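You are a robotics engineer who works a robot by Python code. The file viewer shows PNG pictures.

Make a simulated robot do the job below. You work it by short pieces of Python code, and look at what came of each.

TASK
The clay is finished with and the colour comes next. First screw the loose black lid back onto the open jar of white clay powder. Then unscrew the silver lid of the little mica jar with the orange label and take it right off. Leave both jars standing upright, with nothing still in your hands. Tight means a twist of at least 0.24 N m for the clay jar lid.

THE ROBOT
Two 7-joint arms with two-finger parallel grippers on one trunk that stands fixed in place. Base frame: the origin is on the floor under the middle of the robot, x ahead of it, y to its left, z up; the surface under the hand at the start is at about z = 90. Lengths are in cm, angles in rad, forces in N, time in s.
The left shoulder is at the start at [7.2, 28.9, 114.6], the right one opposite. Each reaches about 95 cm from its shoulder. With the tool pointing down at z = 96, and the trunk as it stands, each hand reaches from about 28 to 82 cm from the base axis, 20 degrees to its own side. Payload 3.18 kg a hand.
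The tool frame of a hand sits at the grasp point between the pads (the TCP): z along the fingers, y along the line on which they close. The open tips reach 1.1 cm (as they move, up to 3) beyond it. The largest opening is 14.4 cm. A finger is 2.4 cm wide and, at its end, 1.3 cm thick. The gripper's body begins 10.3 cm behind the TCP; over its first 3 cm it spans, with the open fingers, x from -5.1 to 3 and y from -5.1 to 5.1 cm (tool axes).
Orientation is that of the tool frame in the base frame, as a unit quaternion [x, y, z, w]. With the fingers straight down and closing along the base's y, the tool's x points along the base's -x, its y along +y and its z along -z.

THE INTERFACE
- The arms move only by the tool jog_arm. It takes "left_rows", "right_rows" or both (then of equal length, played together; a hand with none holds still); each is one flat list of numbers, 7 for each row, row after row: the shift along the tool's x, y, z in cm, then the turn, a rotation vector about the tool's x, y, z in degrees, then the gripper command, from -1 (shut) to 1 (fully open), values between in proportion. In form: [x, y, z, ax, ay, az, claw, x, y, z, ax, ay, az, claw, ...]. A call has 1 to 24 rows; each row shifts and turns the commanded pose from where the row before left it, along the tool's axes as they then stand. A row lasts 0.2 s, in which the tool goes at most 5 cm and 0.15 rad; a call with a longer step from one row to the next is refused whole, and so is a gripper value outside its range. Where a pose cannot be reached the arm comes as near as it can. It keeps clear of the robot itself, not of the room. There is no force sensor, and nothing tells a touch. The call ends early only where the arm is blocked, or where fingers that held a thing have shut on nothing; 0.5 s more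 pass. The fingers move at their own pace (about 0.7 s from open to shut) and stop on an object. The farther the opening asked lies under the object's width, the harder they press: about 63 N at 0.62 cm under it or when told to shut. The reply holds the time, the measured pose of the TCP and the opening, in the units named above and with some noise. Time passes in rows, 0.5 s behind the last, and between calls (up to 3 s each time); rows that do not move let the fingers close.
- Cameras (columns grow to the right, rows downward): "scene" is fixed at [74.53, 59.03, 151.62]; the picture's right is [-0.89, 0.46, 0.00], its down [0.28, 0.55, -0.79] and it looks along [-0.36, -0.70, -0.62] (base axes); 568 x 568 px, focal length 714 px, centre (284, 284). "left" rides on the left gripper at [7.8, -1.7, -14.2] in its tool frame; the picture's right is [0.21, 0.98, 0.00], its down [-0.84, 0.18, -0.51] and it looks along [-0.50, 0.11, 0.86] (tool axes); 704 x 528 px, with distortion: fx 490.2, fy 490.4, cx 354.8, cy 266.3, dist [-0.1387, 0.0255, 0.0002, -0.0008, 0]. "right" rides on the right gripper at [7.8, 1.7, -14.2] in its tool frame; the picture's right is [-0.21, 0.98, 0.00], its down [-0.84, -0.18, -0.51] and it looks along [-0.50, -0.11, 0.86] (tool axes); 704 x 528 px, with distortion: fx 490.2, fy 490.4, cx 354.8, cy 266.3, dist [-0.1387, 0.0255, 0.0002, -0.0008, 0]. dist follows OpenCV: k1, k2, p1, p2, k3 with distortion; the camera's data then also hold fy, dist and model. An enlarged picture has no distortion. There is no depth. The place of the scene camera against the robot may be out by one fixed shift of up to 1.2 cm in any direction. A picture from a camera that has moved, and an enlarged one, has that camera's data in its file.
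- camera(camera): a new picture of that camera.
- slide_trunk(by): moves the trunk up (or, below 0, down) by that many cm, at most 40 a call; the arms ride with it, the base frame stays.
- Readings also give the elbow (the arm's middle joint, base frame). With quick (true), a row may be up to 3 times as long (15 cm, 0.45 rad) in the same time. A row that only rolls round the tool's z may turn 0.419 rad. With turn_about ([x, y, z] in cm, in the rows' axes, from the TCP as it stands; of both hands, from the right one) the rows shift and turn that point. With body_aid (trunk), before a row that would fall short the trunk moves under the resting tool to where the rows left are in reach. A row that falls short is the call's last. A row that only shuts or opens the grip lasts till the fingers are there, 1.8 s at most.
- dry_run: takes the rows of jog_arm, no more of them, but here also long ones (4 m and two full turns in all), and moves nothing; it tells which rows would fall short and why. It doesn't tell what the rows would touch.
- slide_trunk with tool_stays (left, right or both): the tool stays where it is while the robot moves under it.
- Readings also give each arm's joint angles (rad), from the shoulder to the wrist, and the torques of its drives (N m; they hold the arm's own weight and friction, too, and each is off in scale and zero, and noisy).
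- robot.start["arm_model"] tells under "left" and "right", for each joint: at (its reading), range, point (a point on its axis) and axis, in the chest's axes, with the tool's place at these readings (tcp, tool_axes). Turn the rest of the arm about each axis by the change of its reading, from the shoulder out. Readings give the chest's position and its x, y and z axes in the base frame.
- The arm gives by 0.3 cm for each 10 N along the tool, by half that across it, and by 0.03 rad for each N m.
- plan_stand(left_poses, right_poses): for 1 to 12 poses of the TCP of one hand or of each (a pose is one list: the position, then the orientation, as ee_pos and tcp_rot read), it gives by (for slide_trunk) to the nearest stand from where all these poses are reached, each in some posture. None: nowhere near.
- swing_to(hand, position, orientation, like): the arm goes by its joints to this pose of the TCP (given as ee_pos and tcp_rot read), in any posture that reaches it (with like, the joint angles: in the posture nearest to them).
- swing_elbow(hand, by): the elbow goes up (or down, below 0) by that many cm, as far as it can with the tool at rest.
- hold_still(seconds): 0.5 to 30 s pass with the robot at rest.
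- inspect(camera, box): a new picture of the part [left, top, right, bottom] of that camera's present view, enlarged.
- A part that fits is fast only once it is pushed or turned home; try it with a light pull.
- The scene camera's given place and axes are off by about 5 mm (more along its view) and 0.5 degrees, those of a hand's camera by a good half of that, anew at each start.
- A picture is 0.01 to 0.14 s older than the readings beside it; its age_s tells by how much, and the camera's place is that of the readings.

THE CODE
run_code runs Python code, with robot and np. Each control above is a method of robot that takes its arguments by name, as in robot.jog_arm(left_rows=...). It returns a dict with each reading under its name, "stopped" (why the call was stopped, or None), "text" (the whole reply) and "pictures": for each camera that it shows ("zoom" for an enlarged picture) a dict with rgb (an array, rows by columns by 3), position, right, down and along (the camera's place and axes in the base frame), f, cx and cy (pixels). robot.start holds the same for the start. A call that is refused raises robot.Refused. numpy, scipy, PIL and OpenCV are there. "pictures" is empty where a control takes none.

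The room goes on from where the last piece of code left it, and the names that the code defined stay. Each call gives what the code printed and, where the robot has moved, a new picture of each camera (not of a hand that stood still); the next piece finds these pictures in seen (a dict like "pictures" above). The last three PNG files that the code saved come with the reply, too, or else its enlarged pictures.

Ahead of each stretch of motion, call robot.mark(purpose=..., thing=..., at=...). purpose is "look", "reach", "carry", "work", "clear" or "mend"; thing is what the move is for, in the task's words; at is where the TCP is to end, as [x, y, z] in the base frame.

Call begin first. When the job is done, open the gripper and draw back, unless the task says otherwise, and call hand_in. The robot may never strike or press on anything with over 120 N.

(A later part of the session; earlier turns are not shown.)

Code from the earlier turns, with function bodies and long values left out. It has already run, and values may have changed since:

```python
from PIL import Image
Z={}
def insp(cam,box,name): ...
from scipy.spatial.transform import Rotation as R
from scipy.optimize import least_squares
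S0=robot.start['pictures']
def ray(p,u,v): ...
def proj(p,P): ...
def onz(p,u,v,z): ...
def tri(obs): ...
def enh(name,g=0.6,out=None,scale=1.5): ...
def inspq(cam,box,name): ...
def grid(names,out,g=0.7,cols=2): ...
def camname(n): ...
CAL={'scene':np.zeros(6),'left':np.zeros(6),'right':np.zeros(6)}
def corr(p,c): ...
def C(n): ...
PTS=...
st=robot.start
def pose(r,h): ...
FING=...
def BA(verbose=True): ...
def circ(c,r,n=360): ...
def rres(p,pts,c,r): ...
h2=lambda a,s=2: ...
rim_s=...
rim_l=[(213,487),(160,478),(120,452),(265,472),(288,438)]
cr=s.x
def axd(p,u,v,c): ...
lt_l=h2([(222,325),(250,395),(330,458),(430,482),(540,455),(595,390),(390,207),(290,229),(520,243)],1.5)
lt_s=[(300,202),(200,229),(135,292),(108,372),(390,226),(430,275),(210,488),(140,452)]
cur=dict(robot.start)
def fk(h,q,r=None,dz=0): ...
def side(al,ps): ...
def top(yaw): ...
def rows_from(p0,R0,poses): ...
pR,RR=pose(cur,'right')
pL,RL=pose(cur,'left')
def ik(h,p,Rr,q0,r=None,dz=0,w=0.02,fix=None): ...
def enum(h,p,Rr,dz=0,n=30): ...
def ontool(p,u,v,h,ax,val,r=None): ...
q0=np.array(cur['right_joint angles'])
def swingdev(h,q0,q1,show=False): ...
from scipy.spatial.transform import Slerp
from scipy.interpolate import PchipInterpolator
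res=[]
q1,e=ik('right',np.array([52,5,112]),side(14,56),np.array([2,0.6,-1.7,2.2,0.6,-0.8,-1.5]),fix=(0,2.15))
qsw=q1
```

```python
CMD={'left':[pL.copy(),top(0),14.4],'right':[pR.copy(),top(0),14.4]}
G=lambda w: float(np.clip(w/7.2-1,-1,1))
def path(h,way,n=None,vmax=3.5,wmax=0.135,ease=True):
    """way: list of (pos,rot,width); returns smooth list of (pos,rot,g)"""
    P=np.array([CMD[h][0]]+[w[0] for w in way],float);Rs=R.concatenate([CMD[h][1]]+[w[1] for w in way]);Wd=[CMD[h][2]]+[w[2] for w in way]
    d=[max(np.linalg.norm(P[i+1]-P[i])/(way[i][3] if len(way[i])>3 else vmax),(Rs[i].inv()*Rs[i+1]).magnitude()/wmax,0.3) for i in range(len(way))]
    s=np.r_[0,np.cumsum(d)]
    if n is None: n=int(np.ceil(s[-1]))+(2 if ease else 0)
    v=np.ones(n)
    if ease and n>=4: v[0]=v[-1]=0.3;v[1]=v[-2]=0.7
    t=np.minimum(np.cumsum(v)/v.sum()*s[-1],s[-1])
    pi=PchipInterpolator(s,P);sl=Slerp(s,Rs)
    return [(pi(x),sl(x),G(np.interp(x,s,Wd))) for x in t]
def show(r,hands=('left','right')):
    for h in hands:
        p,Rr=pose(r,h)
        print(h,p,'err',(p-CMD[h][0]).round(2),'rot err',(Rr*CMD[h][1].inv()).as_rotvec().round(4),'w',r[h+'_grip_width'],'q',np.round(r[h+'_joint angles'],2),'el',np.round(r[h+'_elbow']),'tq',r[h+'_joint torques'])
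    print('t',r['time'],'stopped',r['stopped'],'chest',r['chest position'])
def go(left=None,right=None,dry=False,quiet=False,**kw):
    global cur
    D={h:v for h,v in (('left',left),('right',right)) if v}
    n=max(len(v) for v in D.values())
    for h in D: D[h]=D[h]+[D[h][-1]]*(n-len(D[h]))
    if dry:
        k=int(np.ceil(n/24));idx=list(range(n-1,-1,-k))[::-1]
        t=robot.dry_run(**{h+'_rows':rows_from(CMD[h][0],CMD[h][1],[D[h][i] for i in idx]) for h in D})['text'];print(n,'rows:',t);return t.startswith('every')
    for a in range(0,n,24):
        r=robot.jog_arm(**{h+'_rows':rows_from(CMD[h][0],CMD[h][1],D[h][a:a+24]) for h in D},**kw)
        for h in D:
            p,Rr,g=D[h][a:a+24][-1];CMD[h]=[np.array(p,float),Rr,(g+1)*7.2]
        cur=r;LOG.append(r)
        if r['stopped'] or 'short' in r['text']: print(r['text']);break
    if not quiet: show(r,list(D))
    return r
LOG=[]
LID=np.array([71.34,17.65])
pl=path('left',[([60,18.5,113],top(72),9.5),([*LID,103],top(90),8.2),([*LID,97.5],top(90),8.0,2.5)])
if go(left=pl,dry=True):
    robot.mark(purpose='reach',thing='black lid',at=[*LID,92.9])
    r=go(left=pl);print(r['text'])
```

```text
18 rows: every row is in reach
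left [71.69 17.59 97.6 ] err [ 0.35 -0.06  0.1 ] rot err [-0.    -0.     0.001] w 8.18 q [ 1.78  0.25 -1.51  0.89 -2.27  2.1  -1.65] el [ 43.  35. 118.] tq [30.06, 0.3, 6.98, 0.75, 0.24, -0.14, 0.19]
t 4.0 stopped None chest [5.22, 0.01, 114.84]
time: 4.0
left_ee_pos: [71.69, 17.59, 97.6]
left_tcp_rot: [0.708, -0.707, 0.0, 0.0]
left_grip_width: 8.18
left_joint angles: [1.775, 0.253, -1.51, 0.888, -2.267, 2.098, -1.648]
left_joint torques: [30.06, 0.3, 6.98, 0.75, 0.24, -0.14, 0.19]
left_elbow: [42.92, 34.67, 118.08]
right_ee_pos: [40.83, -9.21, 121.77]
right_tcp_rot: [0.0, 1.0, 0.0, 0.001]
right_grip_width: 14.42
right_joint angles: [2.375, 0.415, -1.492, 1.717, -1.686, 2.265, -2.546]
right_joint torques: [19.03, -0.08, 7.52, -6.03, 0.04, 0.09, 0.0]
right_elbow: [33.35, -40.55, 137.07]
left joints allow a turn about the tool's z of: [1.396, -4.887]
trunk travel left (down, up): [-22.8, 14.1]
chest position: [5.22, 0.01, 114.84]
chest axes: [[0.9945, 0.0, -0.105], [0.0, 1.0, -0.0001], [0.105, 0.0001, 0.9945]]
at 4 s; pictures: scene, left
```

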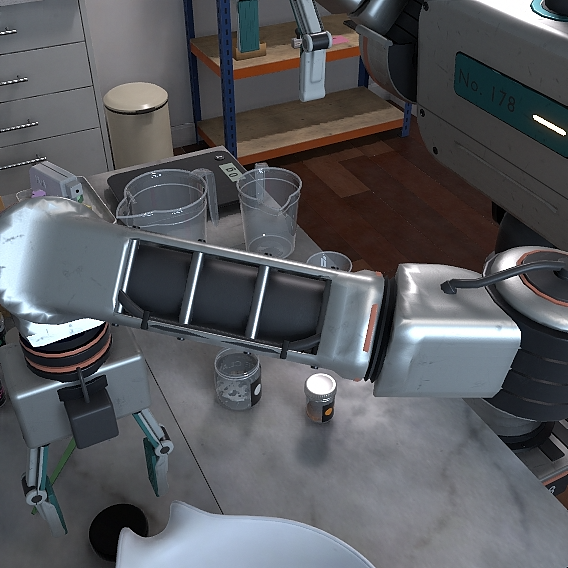

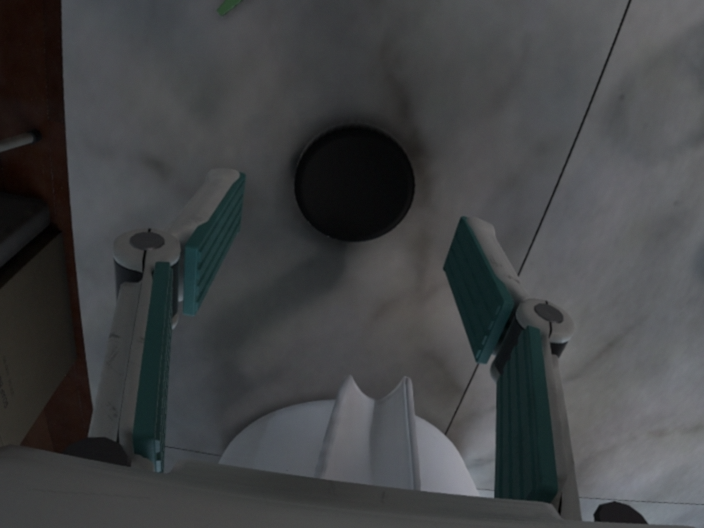

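```python
RD={}
def inspq(cam,box,name):
    r=robot.inspect(camera=cam,box=box);p=r['pictures']['zoom'];Z[name]=p;RD[name]=r;return p
r=robot.camera(camera='left');print(r['text']);Z['l10']=r['pictures']['left'];print(Z['l10']['position'],seen['left']['position'])
inspq('left',[265,115,445,250],'l11');inspq('left',[170,160,310,265],'l12');inspq('left',[400,200,540,305],'l13');inspq('left',[180,0,300,90],'l14')
grid(['l11','l12','l13','l14'],'g1',0.45)
inspq('scene',[0,370,198,568],'s11');enh('s11',0.7,scale=2)
for n in ('l11','l12','l13','l14'): print(Z[n]['position'],Z[n]['along'])
```

```text
taken
[ 73.36   9.65 111.78] [ 73.36   9.65 111.78]
g1 cell 704 525
[ 73.36   9.65 111.78] [-0.104  0.498 -0.861]
[ 73.36   9.65 111.78] [-0.104  0.498 -0.861]
[ 73.36   9.65 111.78] [-0.104  0.498 -0.861]
[ 73.36   9.65 111.78] [-0.104  0.498 -0.861]
at 4 s; pictures: g1.png, s11.png
```

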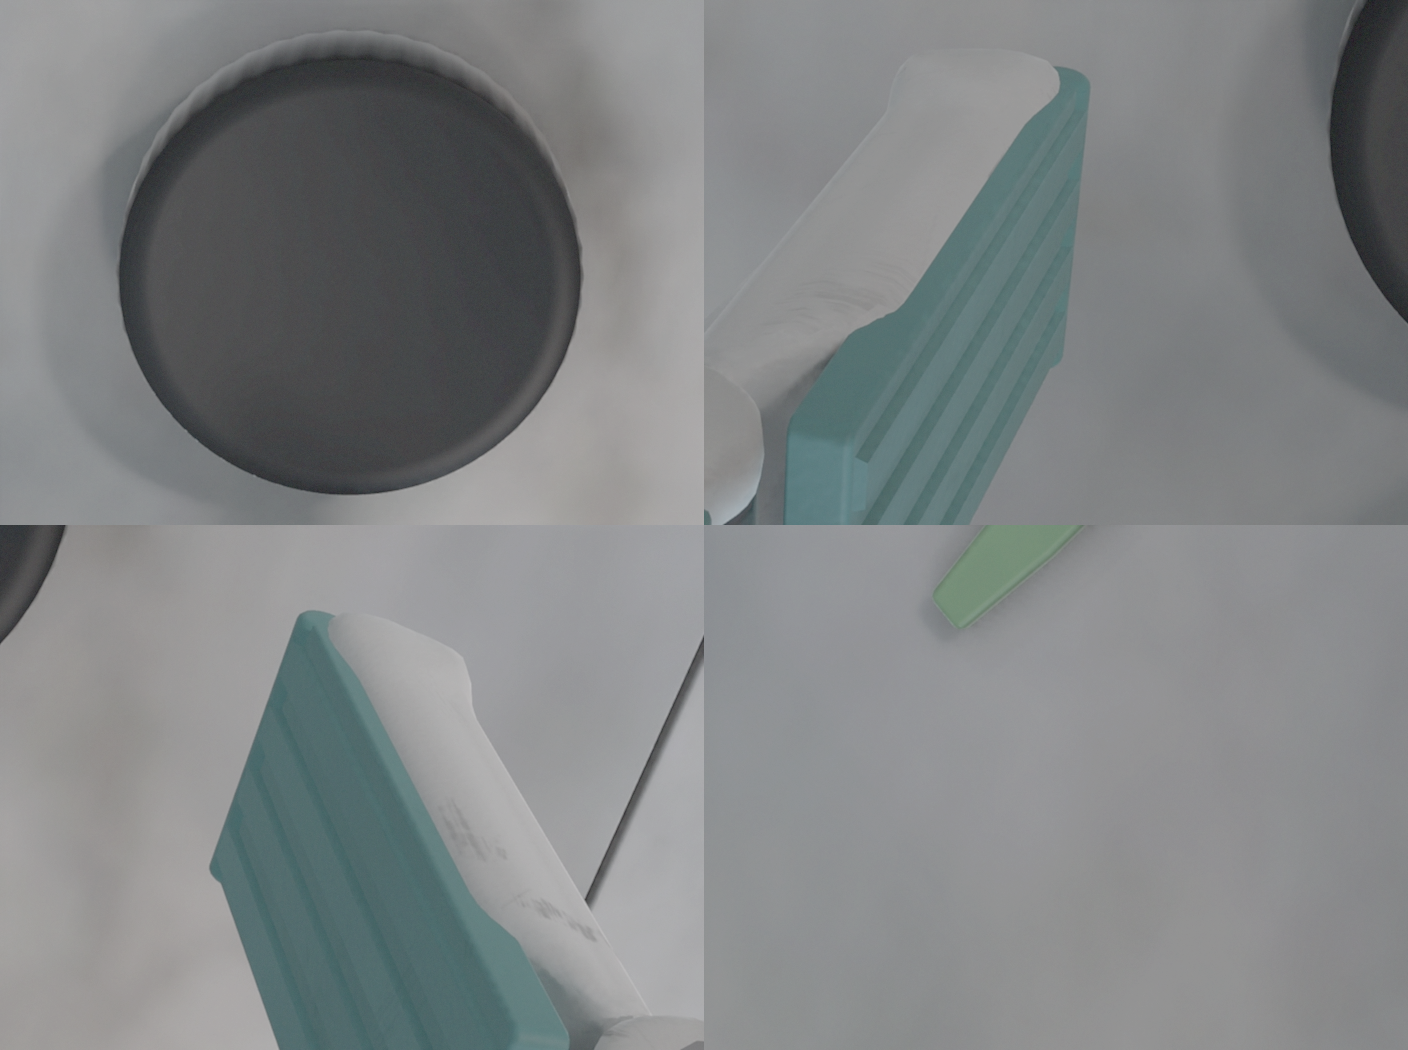

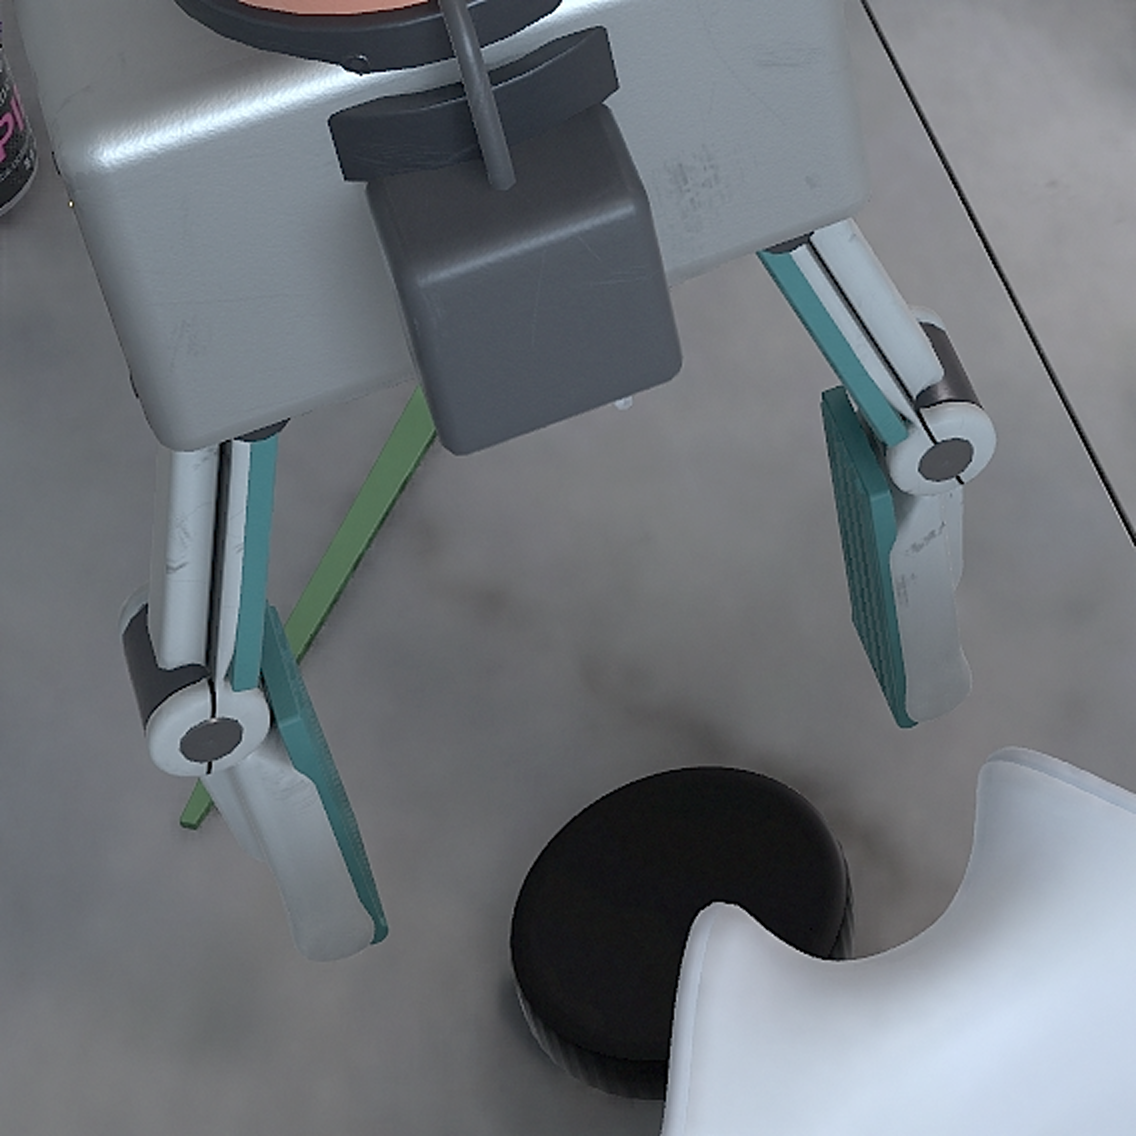

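```python
STATE={0:st,1:cur}
FING=[f+(0,) for f in FING if len(f)==6]+[f for f in FING if len(f)==7]
FING+=[('l12',1091-704,74,'left',1,-1,1),('l12',1062-704,363,'left',-1,-1,1),('l13',300,610-525,'left',1,1,1),('l13',207,872-525,'left',-1,1,1),
       ('s11',390/2,940/2,'left',-1,-1,1),('s11',899/2,730/2,'left',-1,1,1)]
PTS['gtip'].append(('l14',946-704,615-525));PTS.pop('ltop',None)
CIR={'lidtop':([71.34,17.65,90.8,2.73],[('l2',lt_l),('s2',lt_s),('l11',[(350,495),(250,474),(165,408),(124,325),(450,473),(530,410),(575,325)])]),
     'clayrim':(list(cr),[('s_clay',rim_s),('l1',rim_l),('rf2',[(975-704,945-525),(910-704,936-525)])])}
def BA(verbose=True):
    names=list(PTS);cn=list(CIR);tk=sorted({(f[3],f[6]) for f in FING})
    x0=np.r_[CAL['scene'],CAL['left'],CAL['right'],1.2,[1.1 if k[1]==0 else 2.8 for k in tk],np.zeros(len(tk)),np.concatenate([CIR[k][0] for k in cn]),np.concatenate([tri([(C(n),u,v) for n,u,v in PTS[k]])[0] for k in names])]
    o1=19+len(tk);o2=o1+len(tk);o3=o2+4*len(cn)
    def f(x,show=False):
        cal={'scene':x[:6],'left':x[6:12],'right':x[12:18]};r=[];cc={}
        def cam(n):
            if n not in cc: cc[n]=corr(Z[n],cal[camname(n)])
            return cc[n]
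        r+=list(x[:3]/0.8)+list(x[3:6]/0.007)
        for o in (6,12): r+=list(x[o:o+3]/0.25)+list(x[o+3:o+6]/0.005)
        r+=[(x[18]-1.2)/0.05]+[(x[19+i]-1.1)/0.05 for i,k in enumerate(tk) if k[1]==0]+list(x[o1:o2]/0.05)
        for i,k in enumerate(names):
            P=x[o3+3*i:o3+3+3*i];es=[]
            for n,u,v in PTS[k]:
                p=cam(n);d=np.linalg.norm(P-p['position'])
                e=(proj(p,P)[0]-[u,v])/p['f']*d;es.append(e);r+=list(e/0.04)
            if show: print(k,P,np.abs(es).max().round(3))
        for i,k in enumerate(cn):
            c=x[o2+4*i:o2+4*i+4];es=[]
            for n,pts in CIR[k][1]: es+=rres(cam(n),pts,c[:3],c[3])
            r+=list(np.array(es)/0.07)
            if show: print(k,c,np.abs(es).max().round(3))
        es=[]
        for n,u,v,h,sx,sy,s_ in FING:
            i=tk.index((h,s_));t,Rr=pose(STATE[s_],h);P=t+Rr.apply([sx*x[18],sy*(STATE[s_][h+'_grip_width']/2+x[o1+i]),x[19+i]])
            p=cam(n);d=np.linalg.norm(P-p['position'])
            e=(proj(p,P)[0]-[u,v])/p['f']*d;r+=list(e/0.04);es.append(np.abs(e).max())
        if show: print('fing',np.round(es,2));print(dict(zip(tk,zip(x[19:o1].round(2),x[o1:o2].round(2)))))
        return np.array(r)
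    s=least_squares(f,x0);x=s.x
    CAL['scene'],CAL['left'],CAL['right']=x[:6],x[6:12],x[12:18]
    if verbose: f(x,True)
    sd=np.sqrt(np.diag(np.linalg.inv(s.jac.T@s.jac)));print(CAL,'sd circ',sd[o2:o3])
    return {**{k:x[o3+3*i:o3+3+3*i] for i,k in enumerate(names)},**{k:x[o2+4*i:o2+4*i+4] for i,k in enumerate(cn)}}
W=BA();lt=W['lidtop']
s=least_squares(lambda x:rres(C('l2'),h2([(410,152),(330,163),(280,192),(500,170),(570,215),(605,262)],1.5),x[:3],x[3])+rres(C('s2'),[(240,532),(180,517),(140,482)],x[:3],x[3])+rres(C('l11'),[(350,30),(250,52),(170,117),(450,52),(530,117),(570,190),(130,195)],x[:3],x[3]),[71.3,17.6,90,2.6]);print('lid bot',s.x,np.round(s.fun,2))
```

```text
gtip [78.562 11.412 89.374] 0.04
gc1 [69.846  1.688 89.456] 0.03
gc2 [70.521  1.164 89.489] 0.022
seam [ 61.649 -21.785  89.416] 0.018
flam [ 63.759 -21.933  90.888] 0.02
disp1 [ 35.874 -36.362  91.478] 0.013
disp2 [ 35.815 -42.446  91.453] 0.007
wdot [52.384  8.456 91.889] 0.016
wcorn [53.422  8.939 93.672] 0.002
wcorn2 [53.453  8.928 89.991] 0.038
mtop [46.856 13.029 94.302] 0.028
odot [46.642 14.604 91.396] 0.026
lidtop [71.508 17.593 90.403  2.736] 0.049
clayrim [53.832  6.326 95.39   2.424] 0.074
fing [0.07 0.05 0.06 0.05 0.02 0.01 0.01 0.02 0.02 0.04 0.02 0.01 0.08 0.05
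 0.04 0.05 0.04 0.06]
{('left', 0): (np.float64(1.05), np.float64(-0.12)), ('left', 1): (np.float64(3.4), np.float64(0.07)), ('right', 0): (np.float64(1.14), np.float64(0.03))}
{'scene': array([-0.032,  1.174, -0.648,  0.004, -0.005, -0.003]), 'left': array([ 0.263, -0.312,  0.201,  0.001, -0.004,  0.003]), 'right': array([ 0.209, -0.172, -0.19 ,  0.007, -0.008,  0.005])} sd circ [0.026 0.029 0.077 0.017 0.033 0.053 0.073 0.02 ]
lid bot [71.536 17.579 89.323  2.814] [-0.    0.01 -0.02 -0.   -0.02 -0.01  0.04  0.03 -0.04  0.01  0.01 -0.02
  0.01 -0.    0.02 -0.  ]
at 4 s; pictures: none, as the robot has not moved
```

```python
for xx in (1.5,1.7):
    print(xx,'open',ontool(C('l0'),668,366,'left',0,xx,st),ontool(C('lk'),1218-704,220,'left',0,xx,st),ontool(C('s_lg'),335/1.5,463/1.5,'left',0,-xx,st),ontool(C('rk'),156,173,'right',0,xx,st),ontool(C('s_rg'),516/1.5,265/1.5,'right',0,-xx,st))
    print('  now',ontool(C('l10'),147,240,'left',0,xx),ontool(C('l10'),549,312,'left',0,xx),ontool(C('s11'),211/2,740/2,'left',0,-xx),ontool(C('s11'),945/2,459/2,'left',0,-xx))
for n,u,v,h,sx,sy,s_ in FING: print(n,h,s_,ontool(C(n),u,v,h,0,sx*1.2,STATE[s_]))
print('pad top',ontool(C('l12'),850-704,440,'left',0,1.2),ontool(C('l13'),517,1035-525,'left',0,1.2),ontool(C('lk'),988-704,172,'left',0,1.2,st),ontool(C('rk'),362,125,'right',0,1.2,st))
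print('pivot',ontool(C('s11'),255/2,420/2,'left',0,-1.7),ontool(C('s11'),787/2,232/2,'left',0,-1.7))
print(fk('left',cur['left_joint angles'])[0])
```

```text
1.5 open [ 1.5   8.09 -5.21] [ 1.5   8.15 -5.22] [-1.5  -8.39 -5.21] [ 1.5  -8.29 -5.18] [-1.5   8.91 -5.09]
  now [ 1.5  -5.58 -2.89] [ 1.5   5.47 -2.92] [-1.5  -5.64 -3.07] [-1.5  5.5 -3.1]
1.7 open [ 1.7   7.8  -5.49] [ 1.7   7.85 -5.49] [-1.7  -8.16 -5.34] [ 1.7  -7.97 -5.47] [-1.7   9.27 -5.24]
  now [ 1.7  -5.45 -3.22] [ 1.7   5.26 -3.25] [-1.7  -5.63 -3.32] [-1.7   5.45 -3.35]
lf1 left 0 [ 1.2  -7.01  1.05]
lf1 left 0 [-1.2  -7.02  1.03]
lf2 left 0 [1.2  7.06 0.93]
lf2 left 0 [-1.2   7.09  0.97]
rf1 right 0 [ 1.2  -7.24  1.21]
rf1 right 0 [-1.2  -7.2   1.13]
rf2 right 0 [1.2  7.22 1.16]
rf2 right 0 [-1.2   7.19  1.1 ]
s_rg right 0 [-1.2  -7.29  1.18]
s_rg right 0 [ 1.2  -7.27  1.17]
s_lg left 0 [-1.2  -7.05  1.05]
s_lg left 0 [ 1.2  -7.05  1.04]
l12 left 1 [ 1.2  -4.24  3.62]
l12 left 1 [-1.2  -4.21  3.4 ]
l13 left 1 [1.2  4.17 3.51]
l13 left 1 [-1.2   4.1   3.36]
s11 left 1 [-1.2  -4.2   3.41]
s11 left 1 [-1.2   4.12  3.3 ]
pad top [ 1.2  -4.39 -2.33] [ 1.2   4.37 -2.34] [ 1.2   7.12 -4.71] [ 1.2  -7.26 -4.61]
pivot [-1.7  -3.77 -9.35] [-1.7   3.73 -9.34]
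[71.641 17.621 97.583]
at 4 s; pictures: none, as the robot has not moved
```

```python
print('box s_lg',[ontool(C('s_lg'),u/1.5,v/1.5,'left',0,-5.1,st) for u,v in [(488,297),(612,366),(524,82),(648,132)]])
print('box s11',[ontool(C('s11'),u/2,v/2,'left',0,-5.1) for u,v in [(452,457),(684,378),(410,280),(645,205)]])
print('pivot s_lg',ontool(C('s_lg'),566/1.5,335/1.5,'left',0,-1.7,st),'hand',ontool(C('l10'),95,455,'left',0,1.7),ontool(C('l10'),620,517,'left',0,1.7))
print('body s11',[ontool(C('s11'),u/2,v/2,'left',0,-2.5) for u,v in [(170,452),(868,205),(75,175)]])
a=np.hstack([S0['left']['rgb'],Z['l10']['rgb']]);Image.fromarray((255*(a/255.)**0.6).astype(np.uint8)).save('g1.png')
for n,s_ in (('l0',st),('l10',cur)):
    t,Rr=pose(s_,'left');print(Rr.inv().apply(Z[n]['position']-t),Rr.inv().apply(Z[n]['along']))
t,Rr=pose(st,'right');print(Rr.inv().apply(Z['r0']['position']-t))
p=robot.camera(camera='right')['pictures']['right'];t,Rr=pose(cur,'right');print(Rr.inv().apply(p['position']-t),p['position'],p['along'],Z['r0']['along'])
```

```text
box s_lg [array([ -5.1 ,  -1.24, -11.56]), array([ -5.1 ,   1.7 , -11.48]), array([ -5.1 ,  -1.29, -14.91]), array([ -5.1 ,   1.46, -14.97])]
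box s11 [array([ -5.1 ,  -1.61, -11.12]), array([ -5.1 ,   1.46, -11.02]), array([ -5.1 ,  -1.54, -14.49]), array([ -5.1 ,   1.44, -14.38])]
pivot s_lg [-1.7  -2.83 -9.75] hand [ 1.7  -4.   -9.45] [ 1.7   4.47 -9.42]
body s11 [array([ -2.5 ,  -4.88, -10.18]), array([ -2.5 ,   4.77, -10.17]), array([ -2.5 ,  -4.89, -15.53])]
[  7.573  -1.545 -14.29 ] [-0.497  0.106  0.862]
[  7.942  -1.659 -14.18 ] [-0.498  0.104  0.861]
[  7.602   1.67  -14.145]
[  7.602   1.66  -14.135] [ 33.2   -7.55 135.89] [ 0.496 -0.106 -0.862] [ 0.496 -0.106 -0.862]
at 4 s; pictures: g1.png
```

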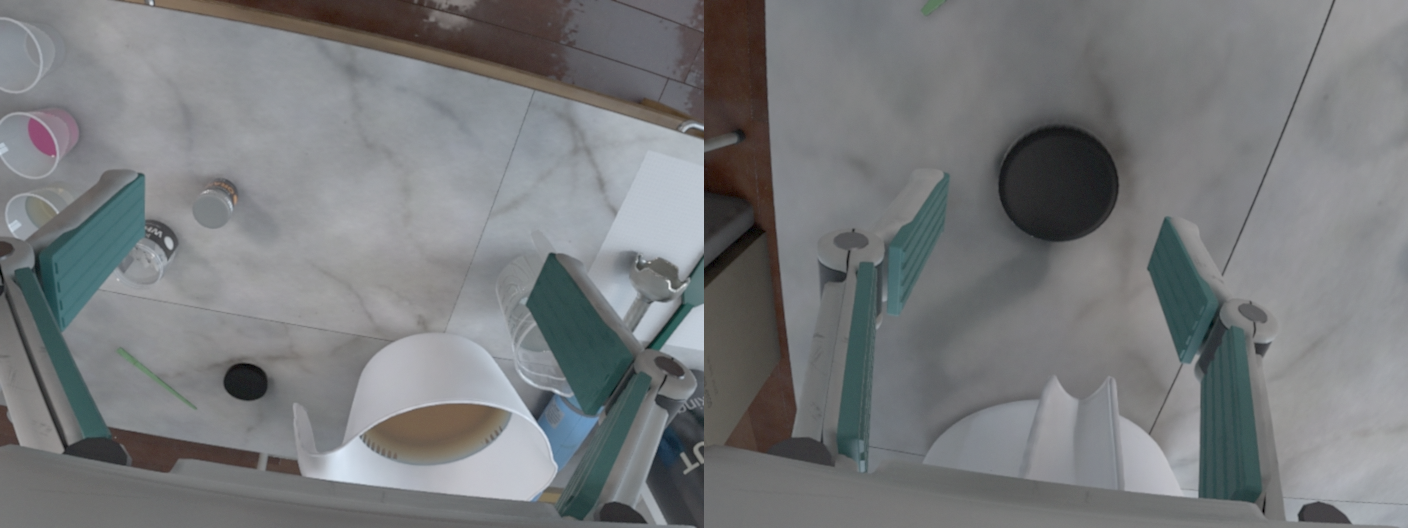

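```python
def orth(M):
    U,_,V=np.linalg.svd(M);return U@V
MOUNT={}
for h,n,m in (('left','l0',[7.8,-1.7,-14.2]),('right','r0',[7.8,1.7,-14.2])):
    t,Rr=pose(st,h);MOUNT[h]=(np.array(m),orth(Rr.inv().as_matrix()@np.c_[Z[n]['right'],Z[n]['down'],Z[n]['along']]))
IS={n:0 for n in Z}
for n in ('l10','l11','l12','l13','l14','s11'): IS[n]=1
CAL['left']=np.zeros(6);CAL['right']=np.zeros(6);DEL={}
def camtool(n):
    p=Z[n];m,M=MOUNT[camname(n)];Rr=orth(np.c_[p['right'],p['down'],p['along']])@M.T
    return np.array(p['position'])-Rr@m,R.from_matrix(Rr)
def tpose(h,s_,D=None):
    d=(DEL if D is None else D).get((h,s_),np.zeros(6));t,Rr=pose(STATE[s_],h);return t+d[:3],R.from_rotvec(d[3:])*Rr
def C(n,cal=None,D=None):
    cal=cal or CAL;h=camname(n)
    if h=='scene': return corr(Z[n],cal[h])
    t,Rr=tpose(h,IS[n],D);q=dict(Z[n]);q['position']=t+Rr.apply(MOUNT[h][0]);q['right'],q['down'],q['along']=(Rr.as_matrix()@MOUNT[h][1]).T
    return corr(q,cal[h])
def ontool(n,u,v,h,ax,val):
    t,Rr=tpose(h,IS[n]);o,d=ray(C(n),u,v);o=Rr.inv().apply(o-t);d=Rr.inv().apply(d);return (o+d*(val-o[ax])/d[ax]).round(2)
TP={'b1':([-5.1,-1.5,-11.3],[('s_lg',488/1.5,297/1.5,'left'),('s11',452/2,457/2,'left')]),'b2':([-5.1,1.5,-11.3],[('s_lg',612/1.5,366/1.5,'left'),('s11',684/2,378/2,'left')])}
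def BA(verbose=True,sdp=0.2,sdr=0.002):
    names=list(PTS);cn=list(CIR);tk=sorted({(f[3],f[6]) for f in FING});tn=list(TP)
    used=[o[0] for k in PTS for o in PTS[k]]+[o[0] for k in CIR for o in CIR[k][1]]
    dk=sorted(set(tk)|{(camname(n),IS[n]) for n in used if n[0]!='s'})
    x0=np.r_[CAL['scene'],CAL['left'],CAL['right'],1.2,[1.1 if k[1]==0 else 2.8 for k in tk],np.zeros(len(tk)),np.concatenate([CIR[k][0] for k in cn]),np.concatenate([tri([(C(n),u,v) for n,u,v in PTS[k]])[0] for k in names]),np.concatenate([DEL.get(k,np.zeros(6)) for k in dk]),np.concatenate([TP[k][0] for k in tn])]
    o1=19+len(tk);o2=o1+len(tk);o3=o2+4*len(cn);o4=o3+3*len(names);o5=o4+6*len(dk)
    def f(x,show=False):
        cal={'scene':x[:6],'left':x[6:12],'right':x[12:18]};r=[];cc={};D={k:x[o4+6*i:o4+6*i+6] for i,k in enumerate(dk)}
        def cam(n):
            if n not in cc: cc[n]=C(n,cal,D)
            return cc[n]
        def err(n,P,u,v):
            p=cam(n);return (proj(p,P)[0]-[u,v])/p['f']*np.linalg.norm(P-p['position'])
        r+=list(x[:3]/0.8)+list(x[3:6]/0.007)
        for o in (6,12): r+=list(x[o:o+3]/0.2)+list(x[o+3:o+6]/0.004)
        for k in dk: r+=list(D[k][:3]/sdp)+list(D[k][3:]/sdr)
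        r+=[(x[18]-1.2)/0.05]+[(x[19+i]-1.1)/0.05 for i,k in enumerate(tk) if k[1]==0]+list(x[o1:o2]/0.04)
        for i,k in enumerate(names):
            P=x[o3+3*i:o3+3+3*i];es=[err(n,P,u,v) for n,u,v in PTS[k]];r+=list(np.ravel(es)/0.03)
            if show: print(k,P,np.abs(es).max().round(3))
        for i,k in enumerate(cn):
            c=x[o2+4*i:o2+4*i+4];es=[]
            for n,pts in CIR[k][1]: es+=rres(cam(n),pts,c[:3],c[3])
            r+=list(np.array(es)/0.06)
            if show: print(k,c,np.abs(es).max().round(3))
        for i,k in enumerate(tn):
            Q=x[o5+3*i:o5+3*i+3];es=[]
            for n,u,v,h in TP[k][1]:
                t,Rr=tpose(h,IS[n],D);es.append(err(n,t+Rr.apply(Q),u,v))
            r+=list(np.ravel(es)/0.08)
            if show: print(k,Q,np.abs(es).max().round(3))
        es=[]
        for n,u,v,h,sx,sy,s_ in FING:
            i=tk.index((h,s_));t,Rr=tpose(h,s_,D);P=t+Rr.apply([sx*x[18],sy*(STATE[s_][h+'_grip_width']/2+x[o1+i]),x[19+i]])
            e=err(n,P,u,v);r+=list(e/0.03);es.append(np.abs(e).max())
        if show: print('fing',np.round(es,2));print([(k,round(float(a),2),round(float(b),2)) for k,a,b in zip(tk,x[19:o1],x[o1:o2])])
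        return np.array(r)
    s=least_squares(f,x0,x_scale='jac');x=s.x
    CAL['scene'],CAL['left'],CAL['right']=x[:6],x[6:12],x[12:18]
    for i,k in enumerate(dk): DEL[k]=x[o4+6*i:o4+6*i+6]
    if verbose: f(x,True)
    sd=np.sqrt(np.diag(np.linalg.inv(s.jac.T@s.jac)));print(CAL,'sd circ',sd[o2:o3],'cost',s.cost)
    for k in dk:
        ns=[n for n in Z if IS.get(n)==k[1] and camname(n)==k[0]]
        print(k,'fit delta',DEL[k],'camera-derived delta',(camtool(ns[0])[0]-pose(STATE[k[1]],k[0])[0]) if ns else None)
    return {**{k:x[o3+3*i:o3+3+3*i] for i,k in enumerate(names)},**{k:x[o2+4*i:o2+4*i+4] for i,k in enumerate(cn)}}
CIR['lidbot']=([71.4,17.6,89.7,2.8],[('l2',h2([(410,152),(330,163),(280,192),(500,170),(570,215),(605,262)],1.5)),('s2',[(240,532),(180,517),(140,482)]),('l11',[(350,30),(250,52),(170,117),(450,52),(530,117),(570,190),(130,195)])])
W=BA()
t,Rr=tpose('left',1);print('lid in tool',Rr.inv().apply(W['lidtop'][:3]-t),Rr.inv().apply(W['lidbot'][:3]-t))
```

```text
gtip [78.29  11.56  90.073] 0.025
gc1 [69.708  1.857 90.047] 0.013
gc2 [70.377  1.339 90.084] 0.015
seam [ 61.618 -21.389  89.9  ] 0.015
flam [ 63.7   -21.537  91.359] 0.016
disp1 [ 36.152 -35.803  91.863] 0.02
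disp2 [ 36.113 -41.761  91.859] 0.009
wdot [52.403  8.455 92.288] 0.007
wcorn [53.432  8.938 94.07 ] 0.003
wcorn2 [53.467  8.935 90.419] 0.025
mtop [46.896 13.009 94.694] 0.033
odot [46.69  14.541 91.756] 0.012
lidtop [71.316 17.646 91.043  2.716] 0.054
clayrim [53.851  6.37  95.802  2.394] 0.08
lidbot [71.32  17.65  89.963  2.781] 0.022
b1 [ -4.947  -1.509 -11.386] 0.017
b2 [ -5.049   1.514 -11.378] 0.026
fing [0.02 0.01 0.01 0.01 0.01 0.01 0.01 0.   0.02 0.03 0.03 0.02 0.01 0.01
 0.01 0.01 0.03 0.02]
[(('left', 0), 1.09, 0.01), (('left', 1), 2.76, 0.01), (('right', 0), 1.1, 0.01)]
{'scene': array([ 0.049,  0.794, -0.027,  0.002, -0.007, -0.002]), 'left': array([ 0.251, -0.138, -0.047, -0.002,  0.   ,  0.   ]), 'right': array([ 0.075, -0.089, -0.017,  0.002, -0.   ,  0.005])} sd circ [0.142 0.134 0.158 0.017 0.123 0.128 0.142 0.019 0.144 0.135 0.175 0.036] cost 16.710817303739844
('left', 0) fit delta [ 0.087 -0.047  0.081 -0.    -0.001 -0.001] camera-derived delta [0.227 0.156 0.09 ]
('left', 1) fit delta [-0.143 -0.004  0.021  0.     0.001  0.001] camera-derived delta [-0.01  -0.123 -0.013]
('right', 0) fit delta [ 0.043  0.021 -0.064  0.     0.    -0.001] camera-derived delta [ 0.198 -0.03  -0.054]
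lid in tool [-0.059  0.227  6.578] [-0.063  0.222  7.657]
at 4 s; pictures: none, as the robot has not moved
```

```python
CMD['left'][0]=pose(cur,'left')[0]
P=CMD['left'][0]+top(90).apply([-0.06,0.23,4.5])
pl=path('left',[(P,top(90),6.8)],vmax=1.5)
pl+=[(P,top(90),G(5.9)),(P,top(90),G(4.6))]
robot.mark(purpose='reach',thing='black lid',at=list(P))
r=go(left=pl)
STATE[2]=cur
def snap(cam,box,name):
    p=inspq(cam,box,name) if box else robot.camera(camera=cam)['pictures'][cam]
    Z[name]=p;IS[name]=max(STATE);return p
snap('left',[230,130,470,310],'l21');snap('scene',[40,440,190,568],'s21');enh('l21',0.45,scale=2);enh('s21',0.55,scale=2)
```

```text
left [71.25 17.55 93.05] err [-0.21 -0.1  -0.05] rot err [-0.    -0.     0.001] w 5.53 q [ 1.7   0.28 -1.5   0.94 -2.27  2.02 -1.58] el [ 43.  36. 115.] tq [30.3, -0.24, 6.91, 0.81, 0.16, -0.03, 0.12]
t 6.5 stopped None chest [5.21, 0.0, 114.84]
at 7 s; pictures: scene, left, l21.png, s21.png
```

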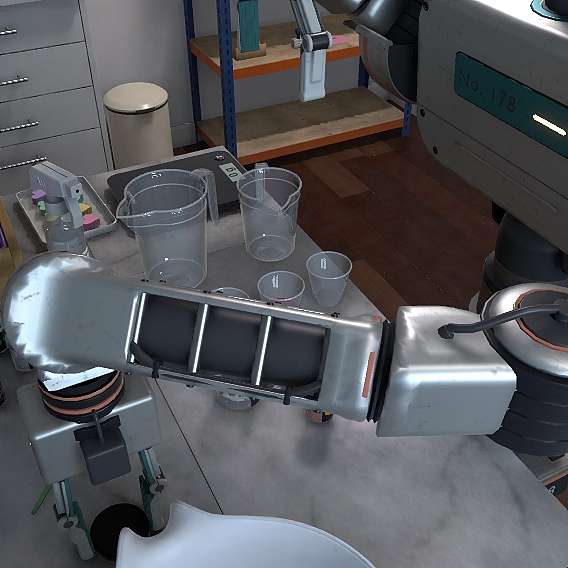

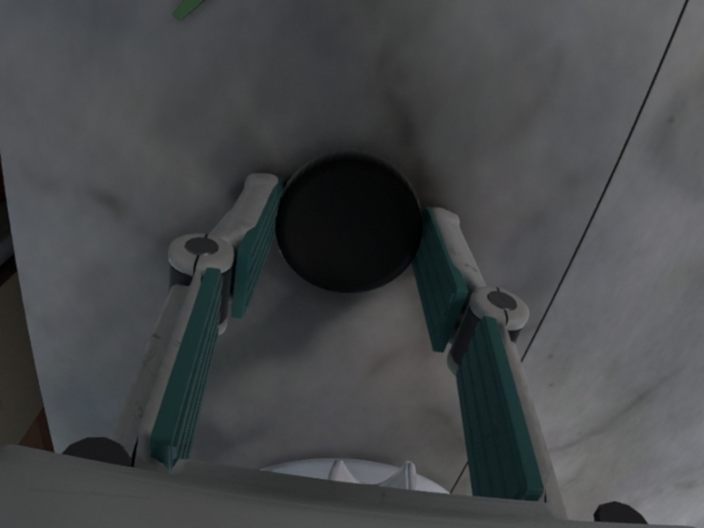

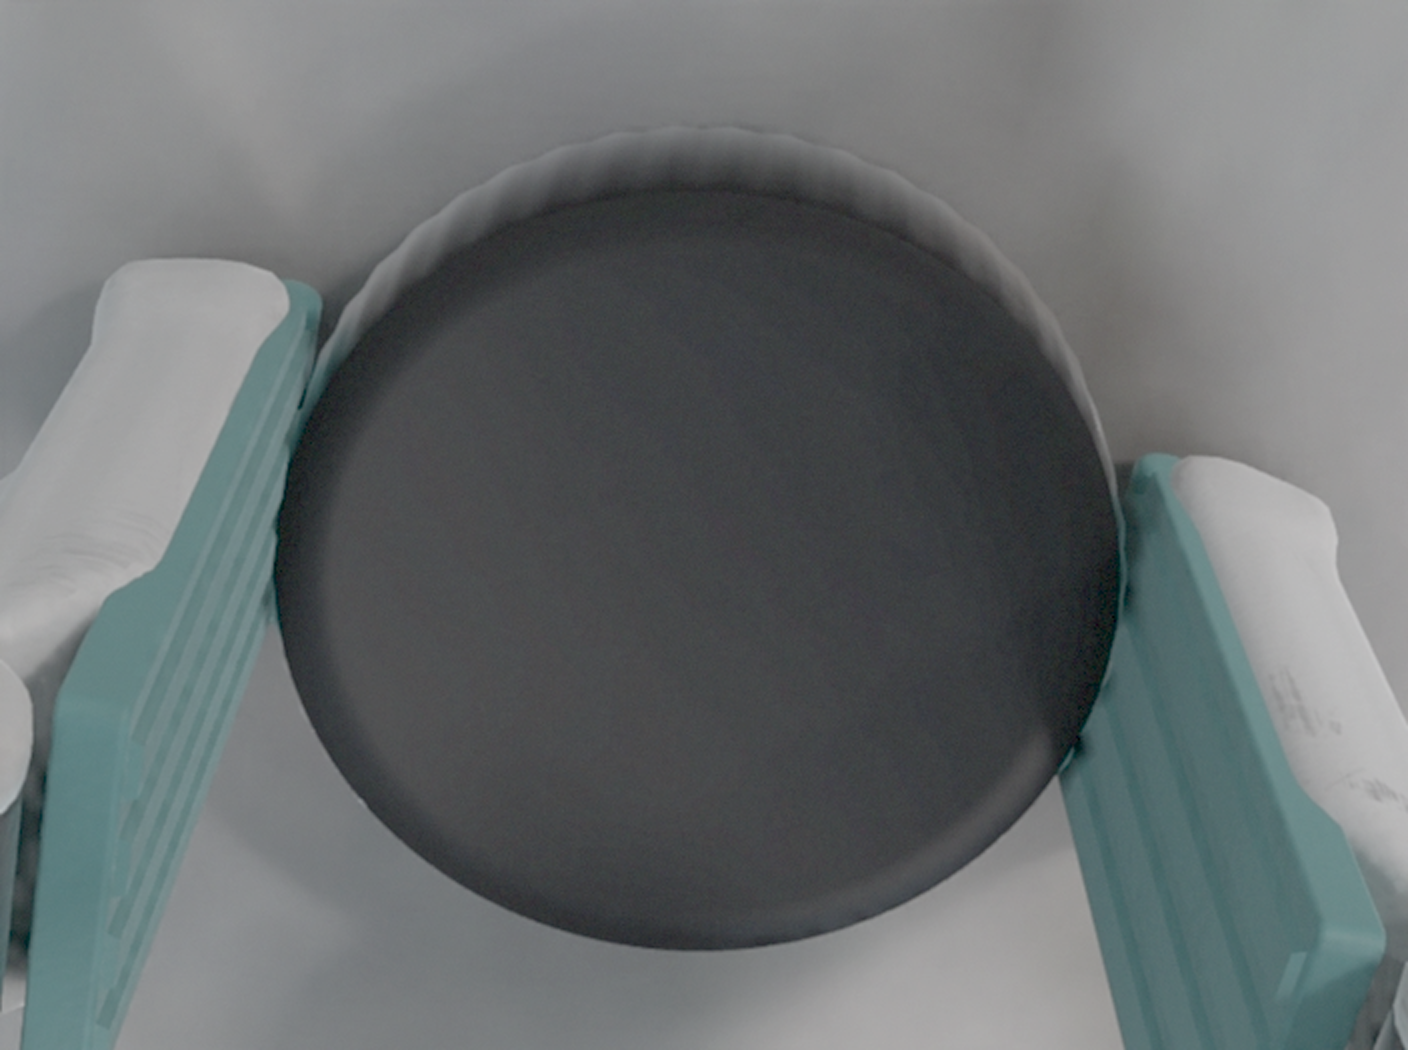

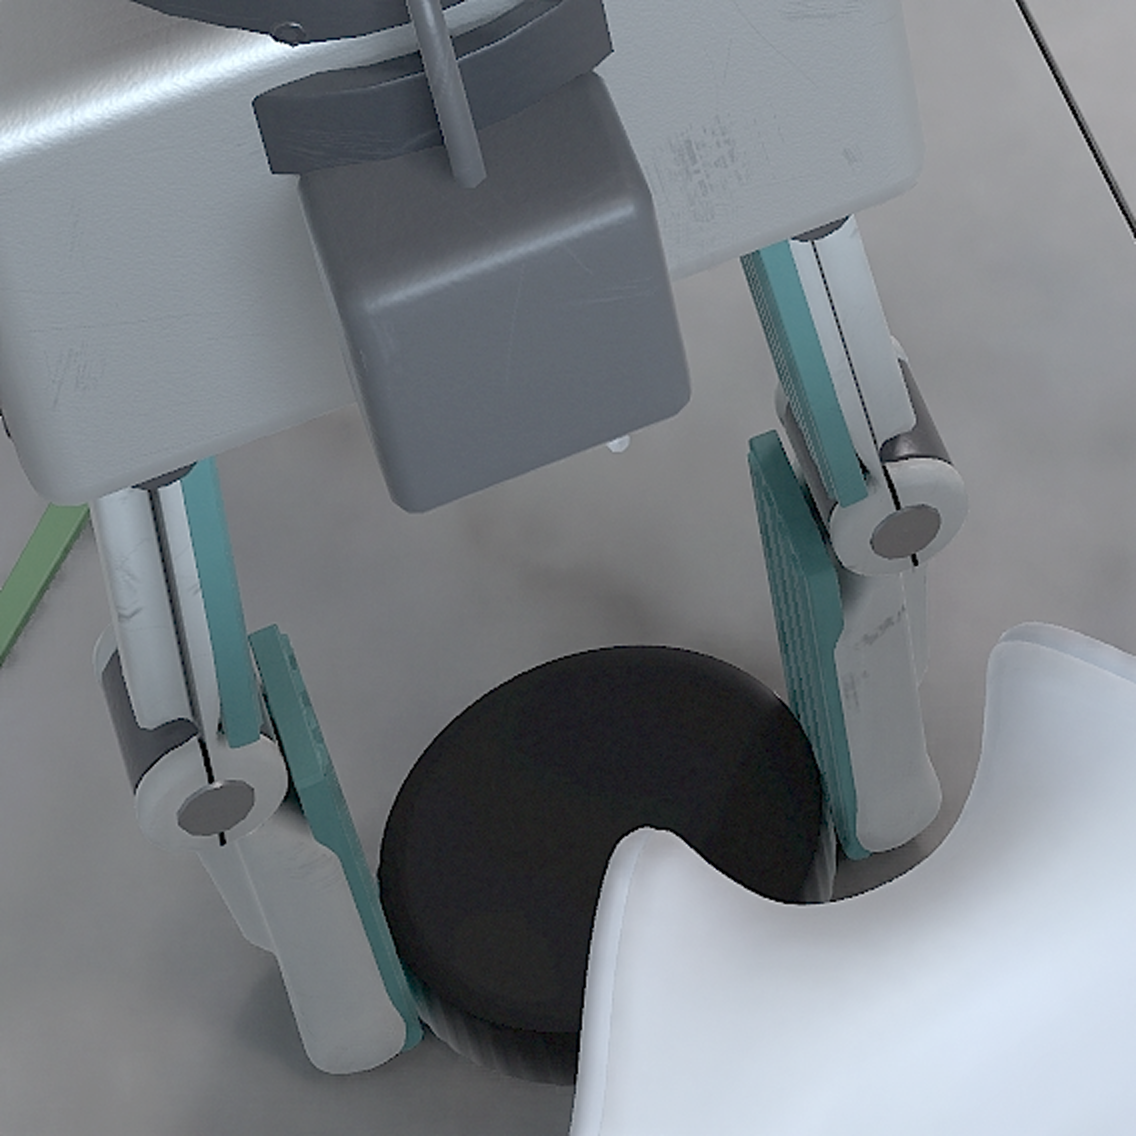

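```python
snap('left',[130,0,250,90],'l22');enh('l22',0.45,scale=1)
inl_top=h2([(700,951),(550,921),(420,855),(330,755),(285,640),(850,925),(970,860),(1060,775),(1105,670)])
inl_bot=h2([(700,127),(560,148),(440,208),(365,285),(850,152),(970,225),(1060,325),(1105,440)])
s=least_squares(lambda x:rres(C('l21'),inl_top,x[:3],2.716)+rres(C('l21'),inl_bot,x[:3]-[0,0,1.08],2.781),[71.3,17.6,91])
t,Rr=tpose('left',2);print(s.x,np.round(s.fun,2),'lid top in tool',Rr.inv().apply(s.x-t))
print('tips',ontool('l21',324/2,288/2,'left',0,1.2),ontool('l21',1136/2,452/2,'left',0,1.2),ontool('s21',428/2,1046/2,'left',0,-1.2),ontool('s21',845/2,862/2,'left',0,-1.2))
print('camtool',camtool('l21')[0],'read',t,'fk',fk('left',cur['left_joint angles'])[0])
s=least_squares(lambda x:rres(C('s21'),h2([(640,645),(520,672),(420,755),(380,870),(750,680),(810,750),(500,1025),(410,972)]),np.r_[x,91.043],2.716),[71.3,17.6]);print(s.x,np.round(s.fun,2))
```

```text
[71.24  17.584 90.938] [ 0.01 -0.03  0.01  0.01 -0.   -0.   -0.01  0.03 -0.   -0.    0.    0.01
 -0.01  0.01 -0.02 -0.01  0.  ] lid top in tool [-0.034  0.01   2.112]
tips [ 1.2  -2.71  3.05] [1.2 2.7 3. ] [-1.2  -2.66  3.2 ] [-1.2   2.73  3.04]
camtool [71.364 17.822 93.103] read [71.25 17.55 93.05] fk [71.295 17.665 93.058]
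[71.238 17.649] [ 0.02  0.03 -0.   -0.03 -0.02  0.02  0.01  0.03]
at 7 s; pictures: l22.png
```

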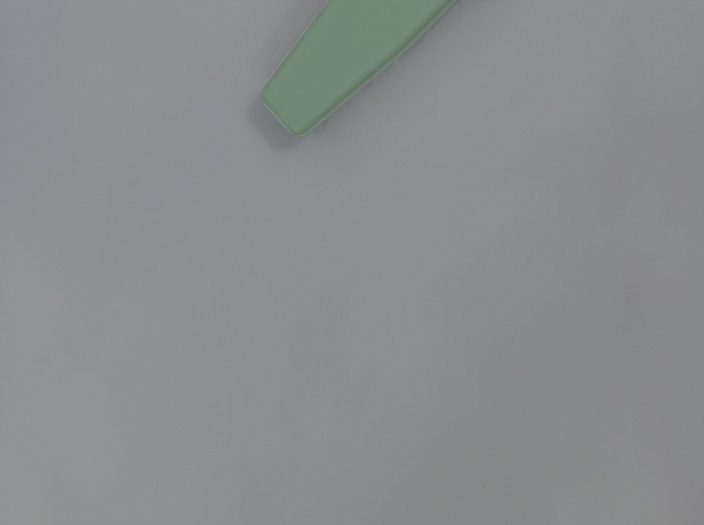

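```python
def pose(r,h):
    a=fk(h,r[h+'_joint angles'],r);return a[0],a[1]
CMD['left'][0]=np.array([71.277,17.714,93.053]);CMD['right'][0]=pose(st,'right')[0]
robot.mark(purpose='reach',thing='jar of white clay powder',at=[52.2,6.1,92.8])
r=robot.swing_to(hand='right',position=[52.,5.,112.],orientation=[float(v) for v in side(14,56).as_quat()],like=[float(v) for v in qsw])
cur=r;LOG.append(r);CMD['right']=[np.array([52.,5,112]),side(14,56),14.4];show(r);print(r['text'])
```

```text
left [71.303 17.672 93.038] err [ 0.03 -0.04 -0.02] rot err [ 0.002  0.001 -0.001] w 5.53 q [ 1.7   0.28 -1.5   0.94 -2.27  2.02 -1.58] el [ 43.  36. 115.] tq [30.04, -0.25, 6.89, 0.83, 0.2, -0.11, 0.17]
right [ 51.974   5.049 111.99 ] err [-0.03  0.05 -0.01] rot err [ 0.     0.002 -0.003] w 14.39 q [ 2.14  0.61 -1.94  2.31  0.38 -0.69 -1.19] el [ 36. -47. 128.] tq [19.99, -1.27, 9.02, -2.65, -0.63, -0.45, -0.01]
t 11.3 stopped None chest [5.22, 0.01, 114.83]
time: 11.3
left_ee_pos: [71.25, 17.56, 93.05]
left_tcp_rot: [0.708, -0.707, 0.0, 0.0]
left_grip_width: 5.53
left_joint angles: [1.7, 0.278, -1.501, 0.944, -2.272, 2.023, -1.58]
left_joint torques: [30.04, -0.25, 6.89, 0.83, 0.2, -0.11, 0.17]
left_elbow: [43.07, 35.81, 115.45]
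right_ee_pos: [52.04, 5.03, 112.12]
right_tcp_rot: [0.696, 0.368, 0.544, -0.289]
right_grip_width: 14.39
right_joint angles: [2.142, 0.611, -1.941, 2.307, 0.382, -0.688, -1.192]
right_joint torques: [19.99, -1.27, 9.02, -2.65, -0.63, -0.45, -0.01]
right_elbow: [35.79, -47.37, 127.69]
trunk travel left (down, up): [-22.8, 14.1]
chest position: [5.22, 0.01, 114.83]
chest axes: [[0.9945, 0.0, -0.105], [0.0, 1.0, -0.0002], [0.105, 0.0002, 0.9945]]
at 11 s; pictures: scene, right
```

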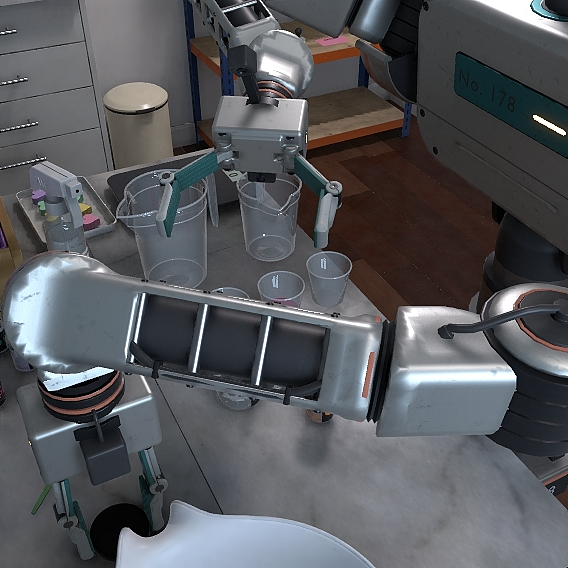

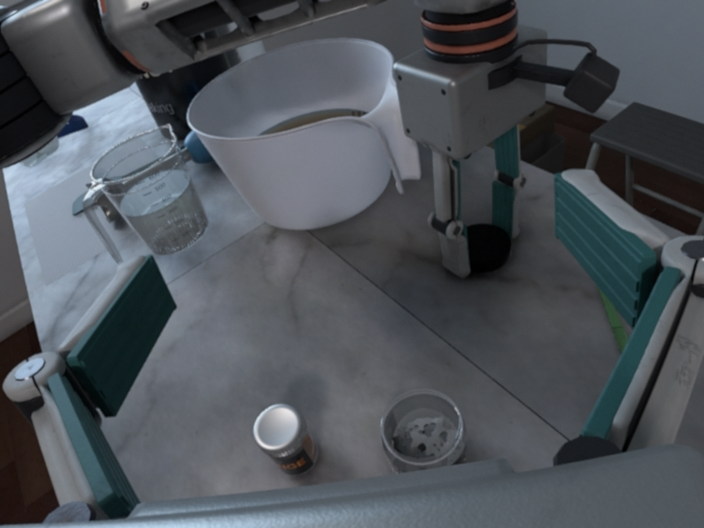

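```python
STATE[3]=cur
snap('right',[355,380,495,485],'r31');snap('right',[225,390,345,480],'r32');snap('right',[380,0,640,195],'r33');snap('right',[410,190,550,295],'r34')
grid(['r31','r32','r33','r34'],'g1',0.6)
snap('scene',[140,0,400,260],'s31');enh('s31',0.7,scale=2)
```

```text
g1 cell 704 525
at 11 s; pictures: g1.png, s31.png
```

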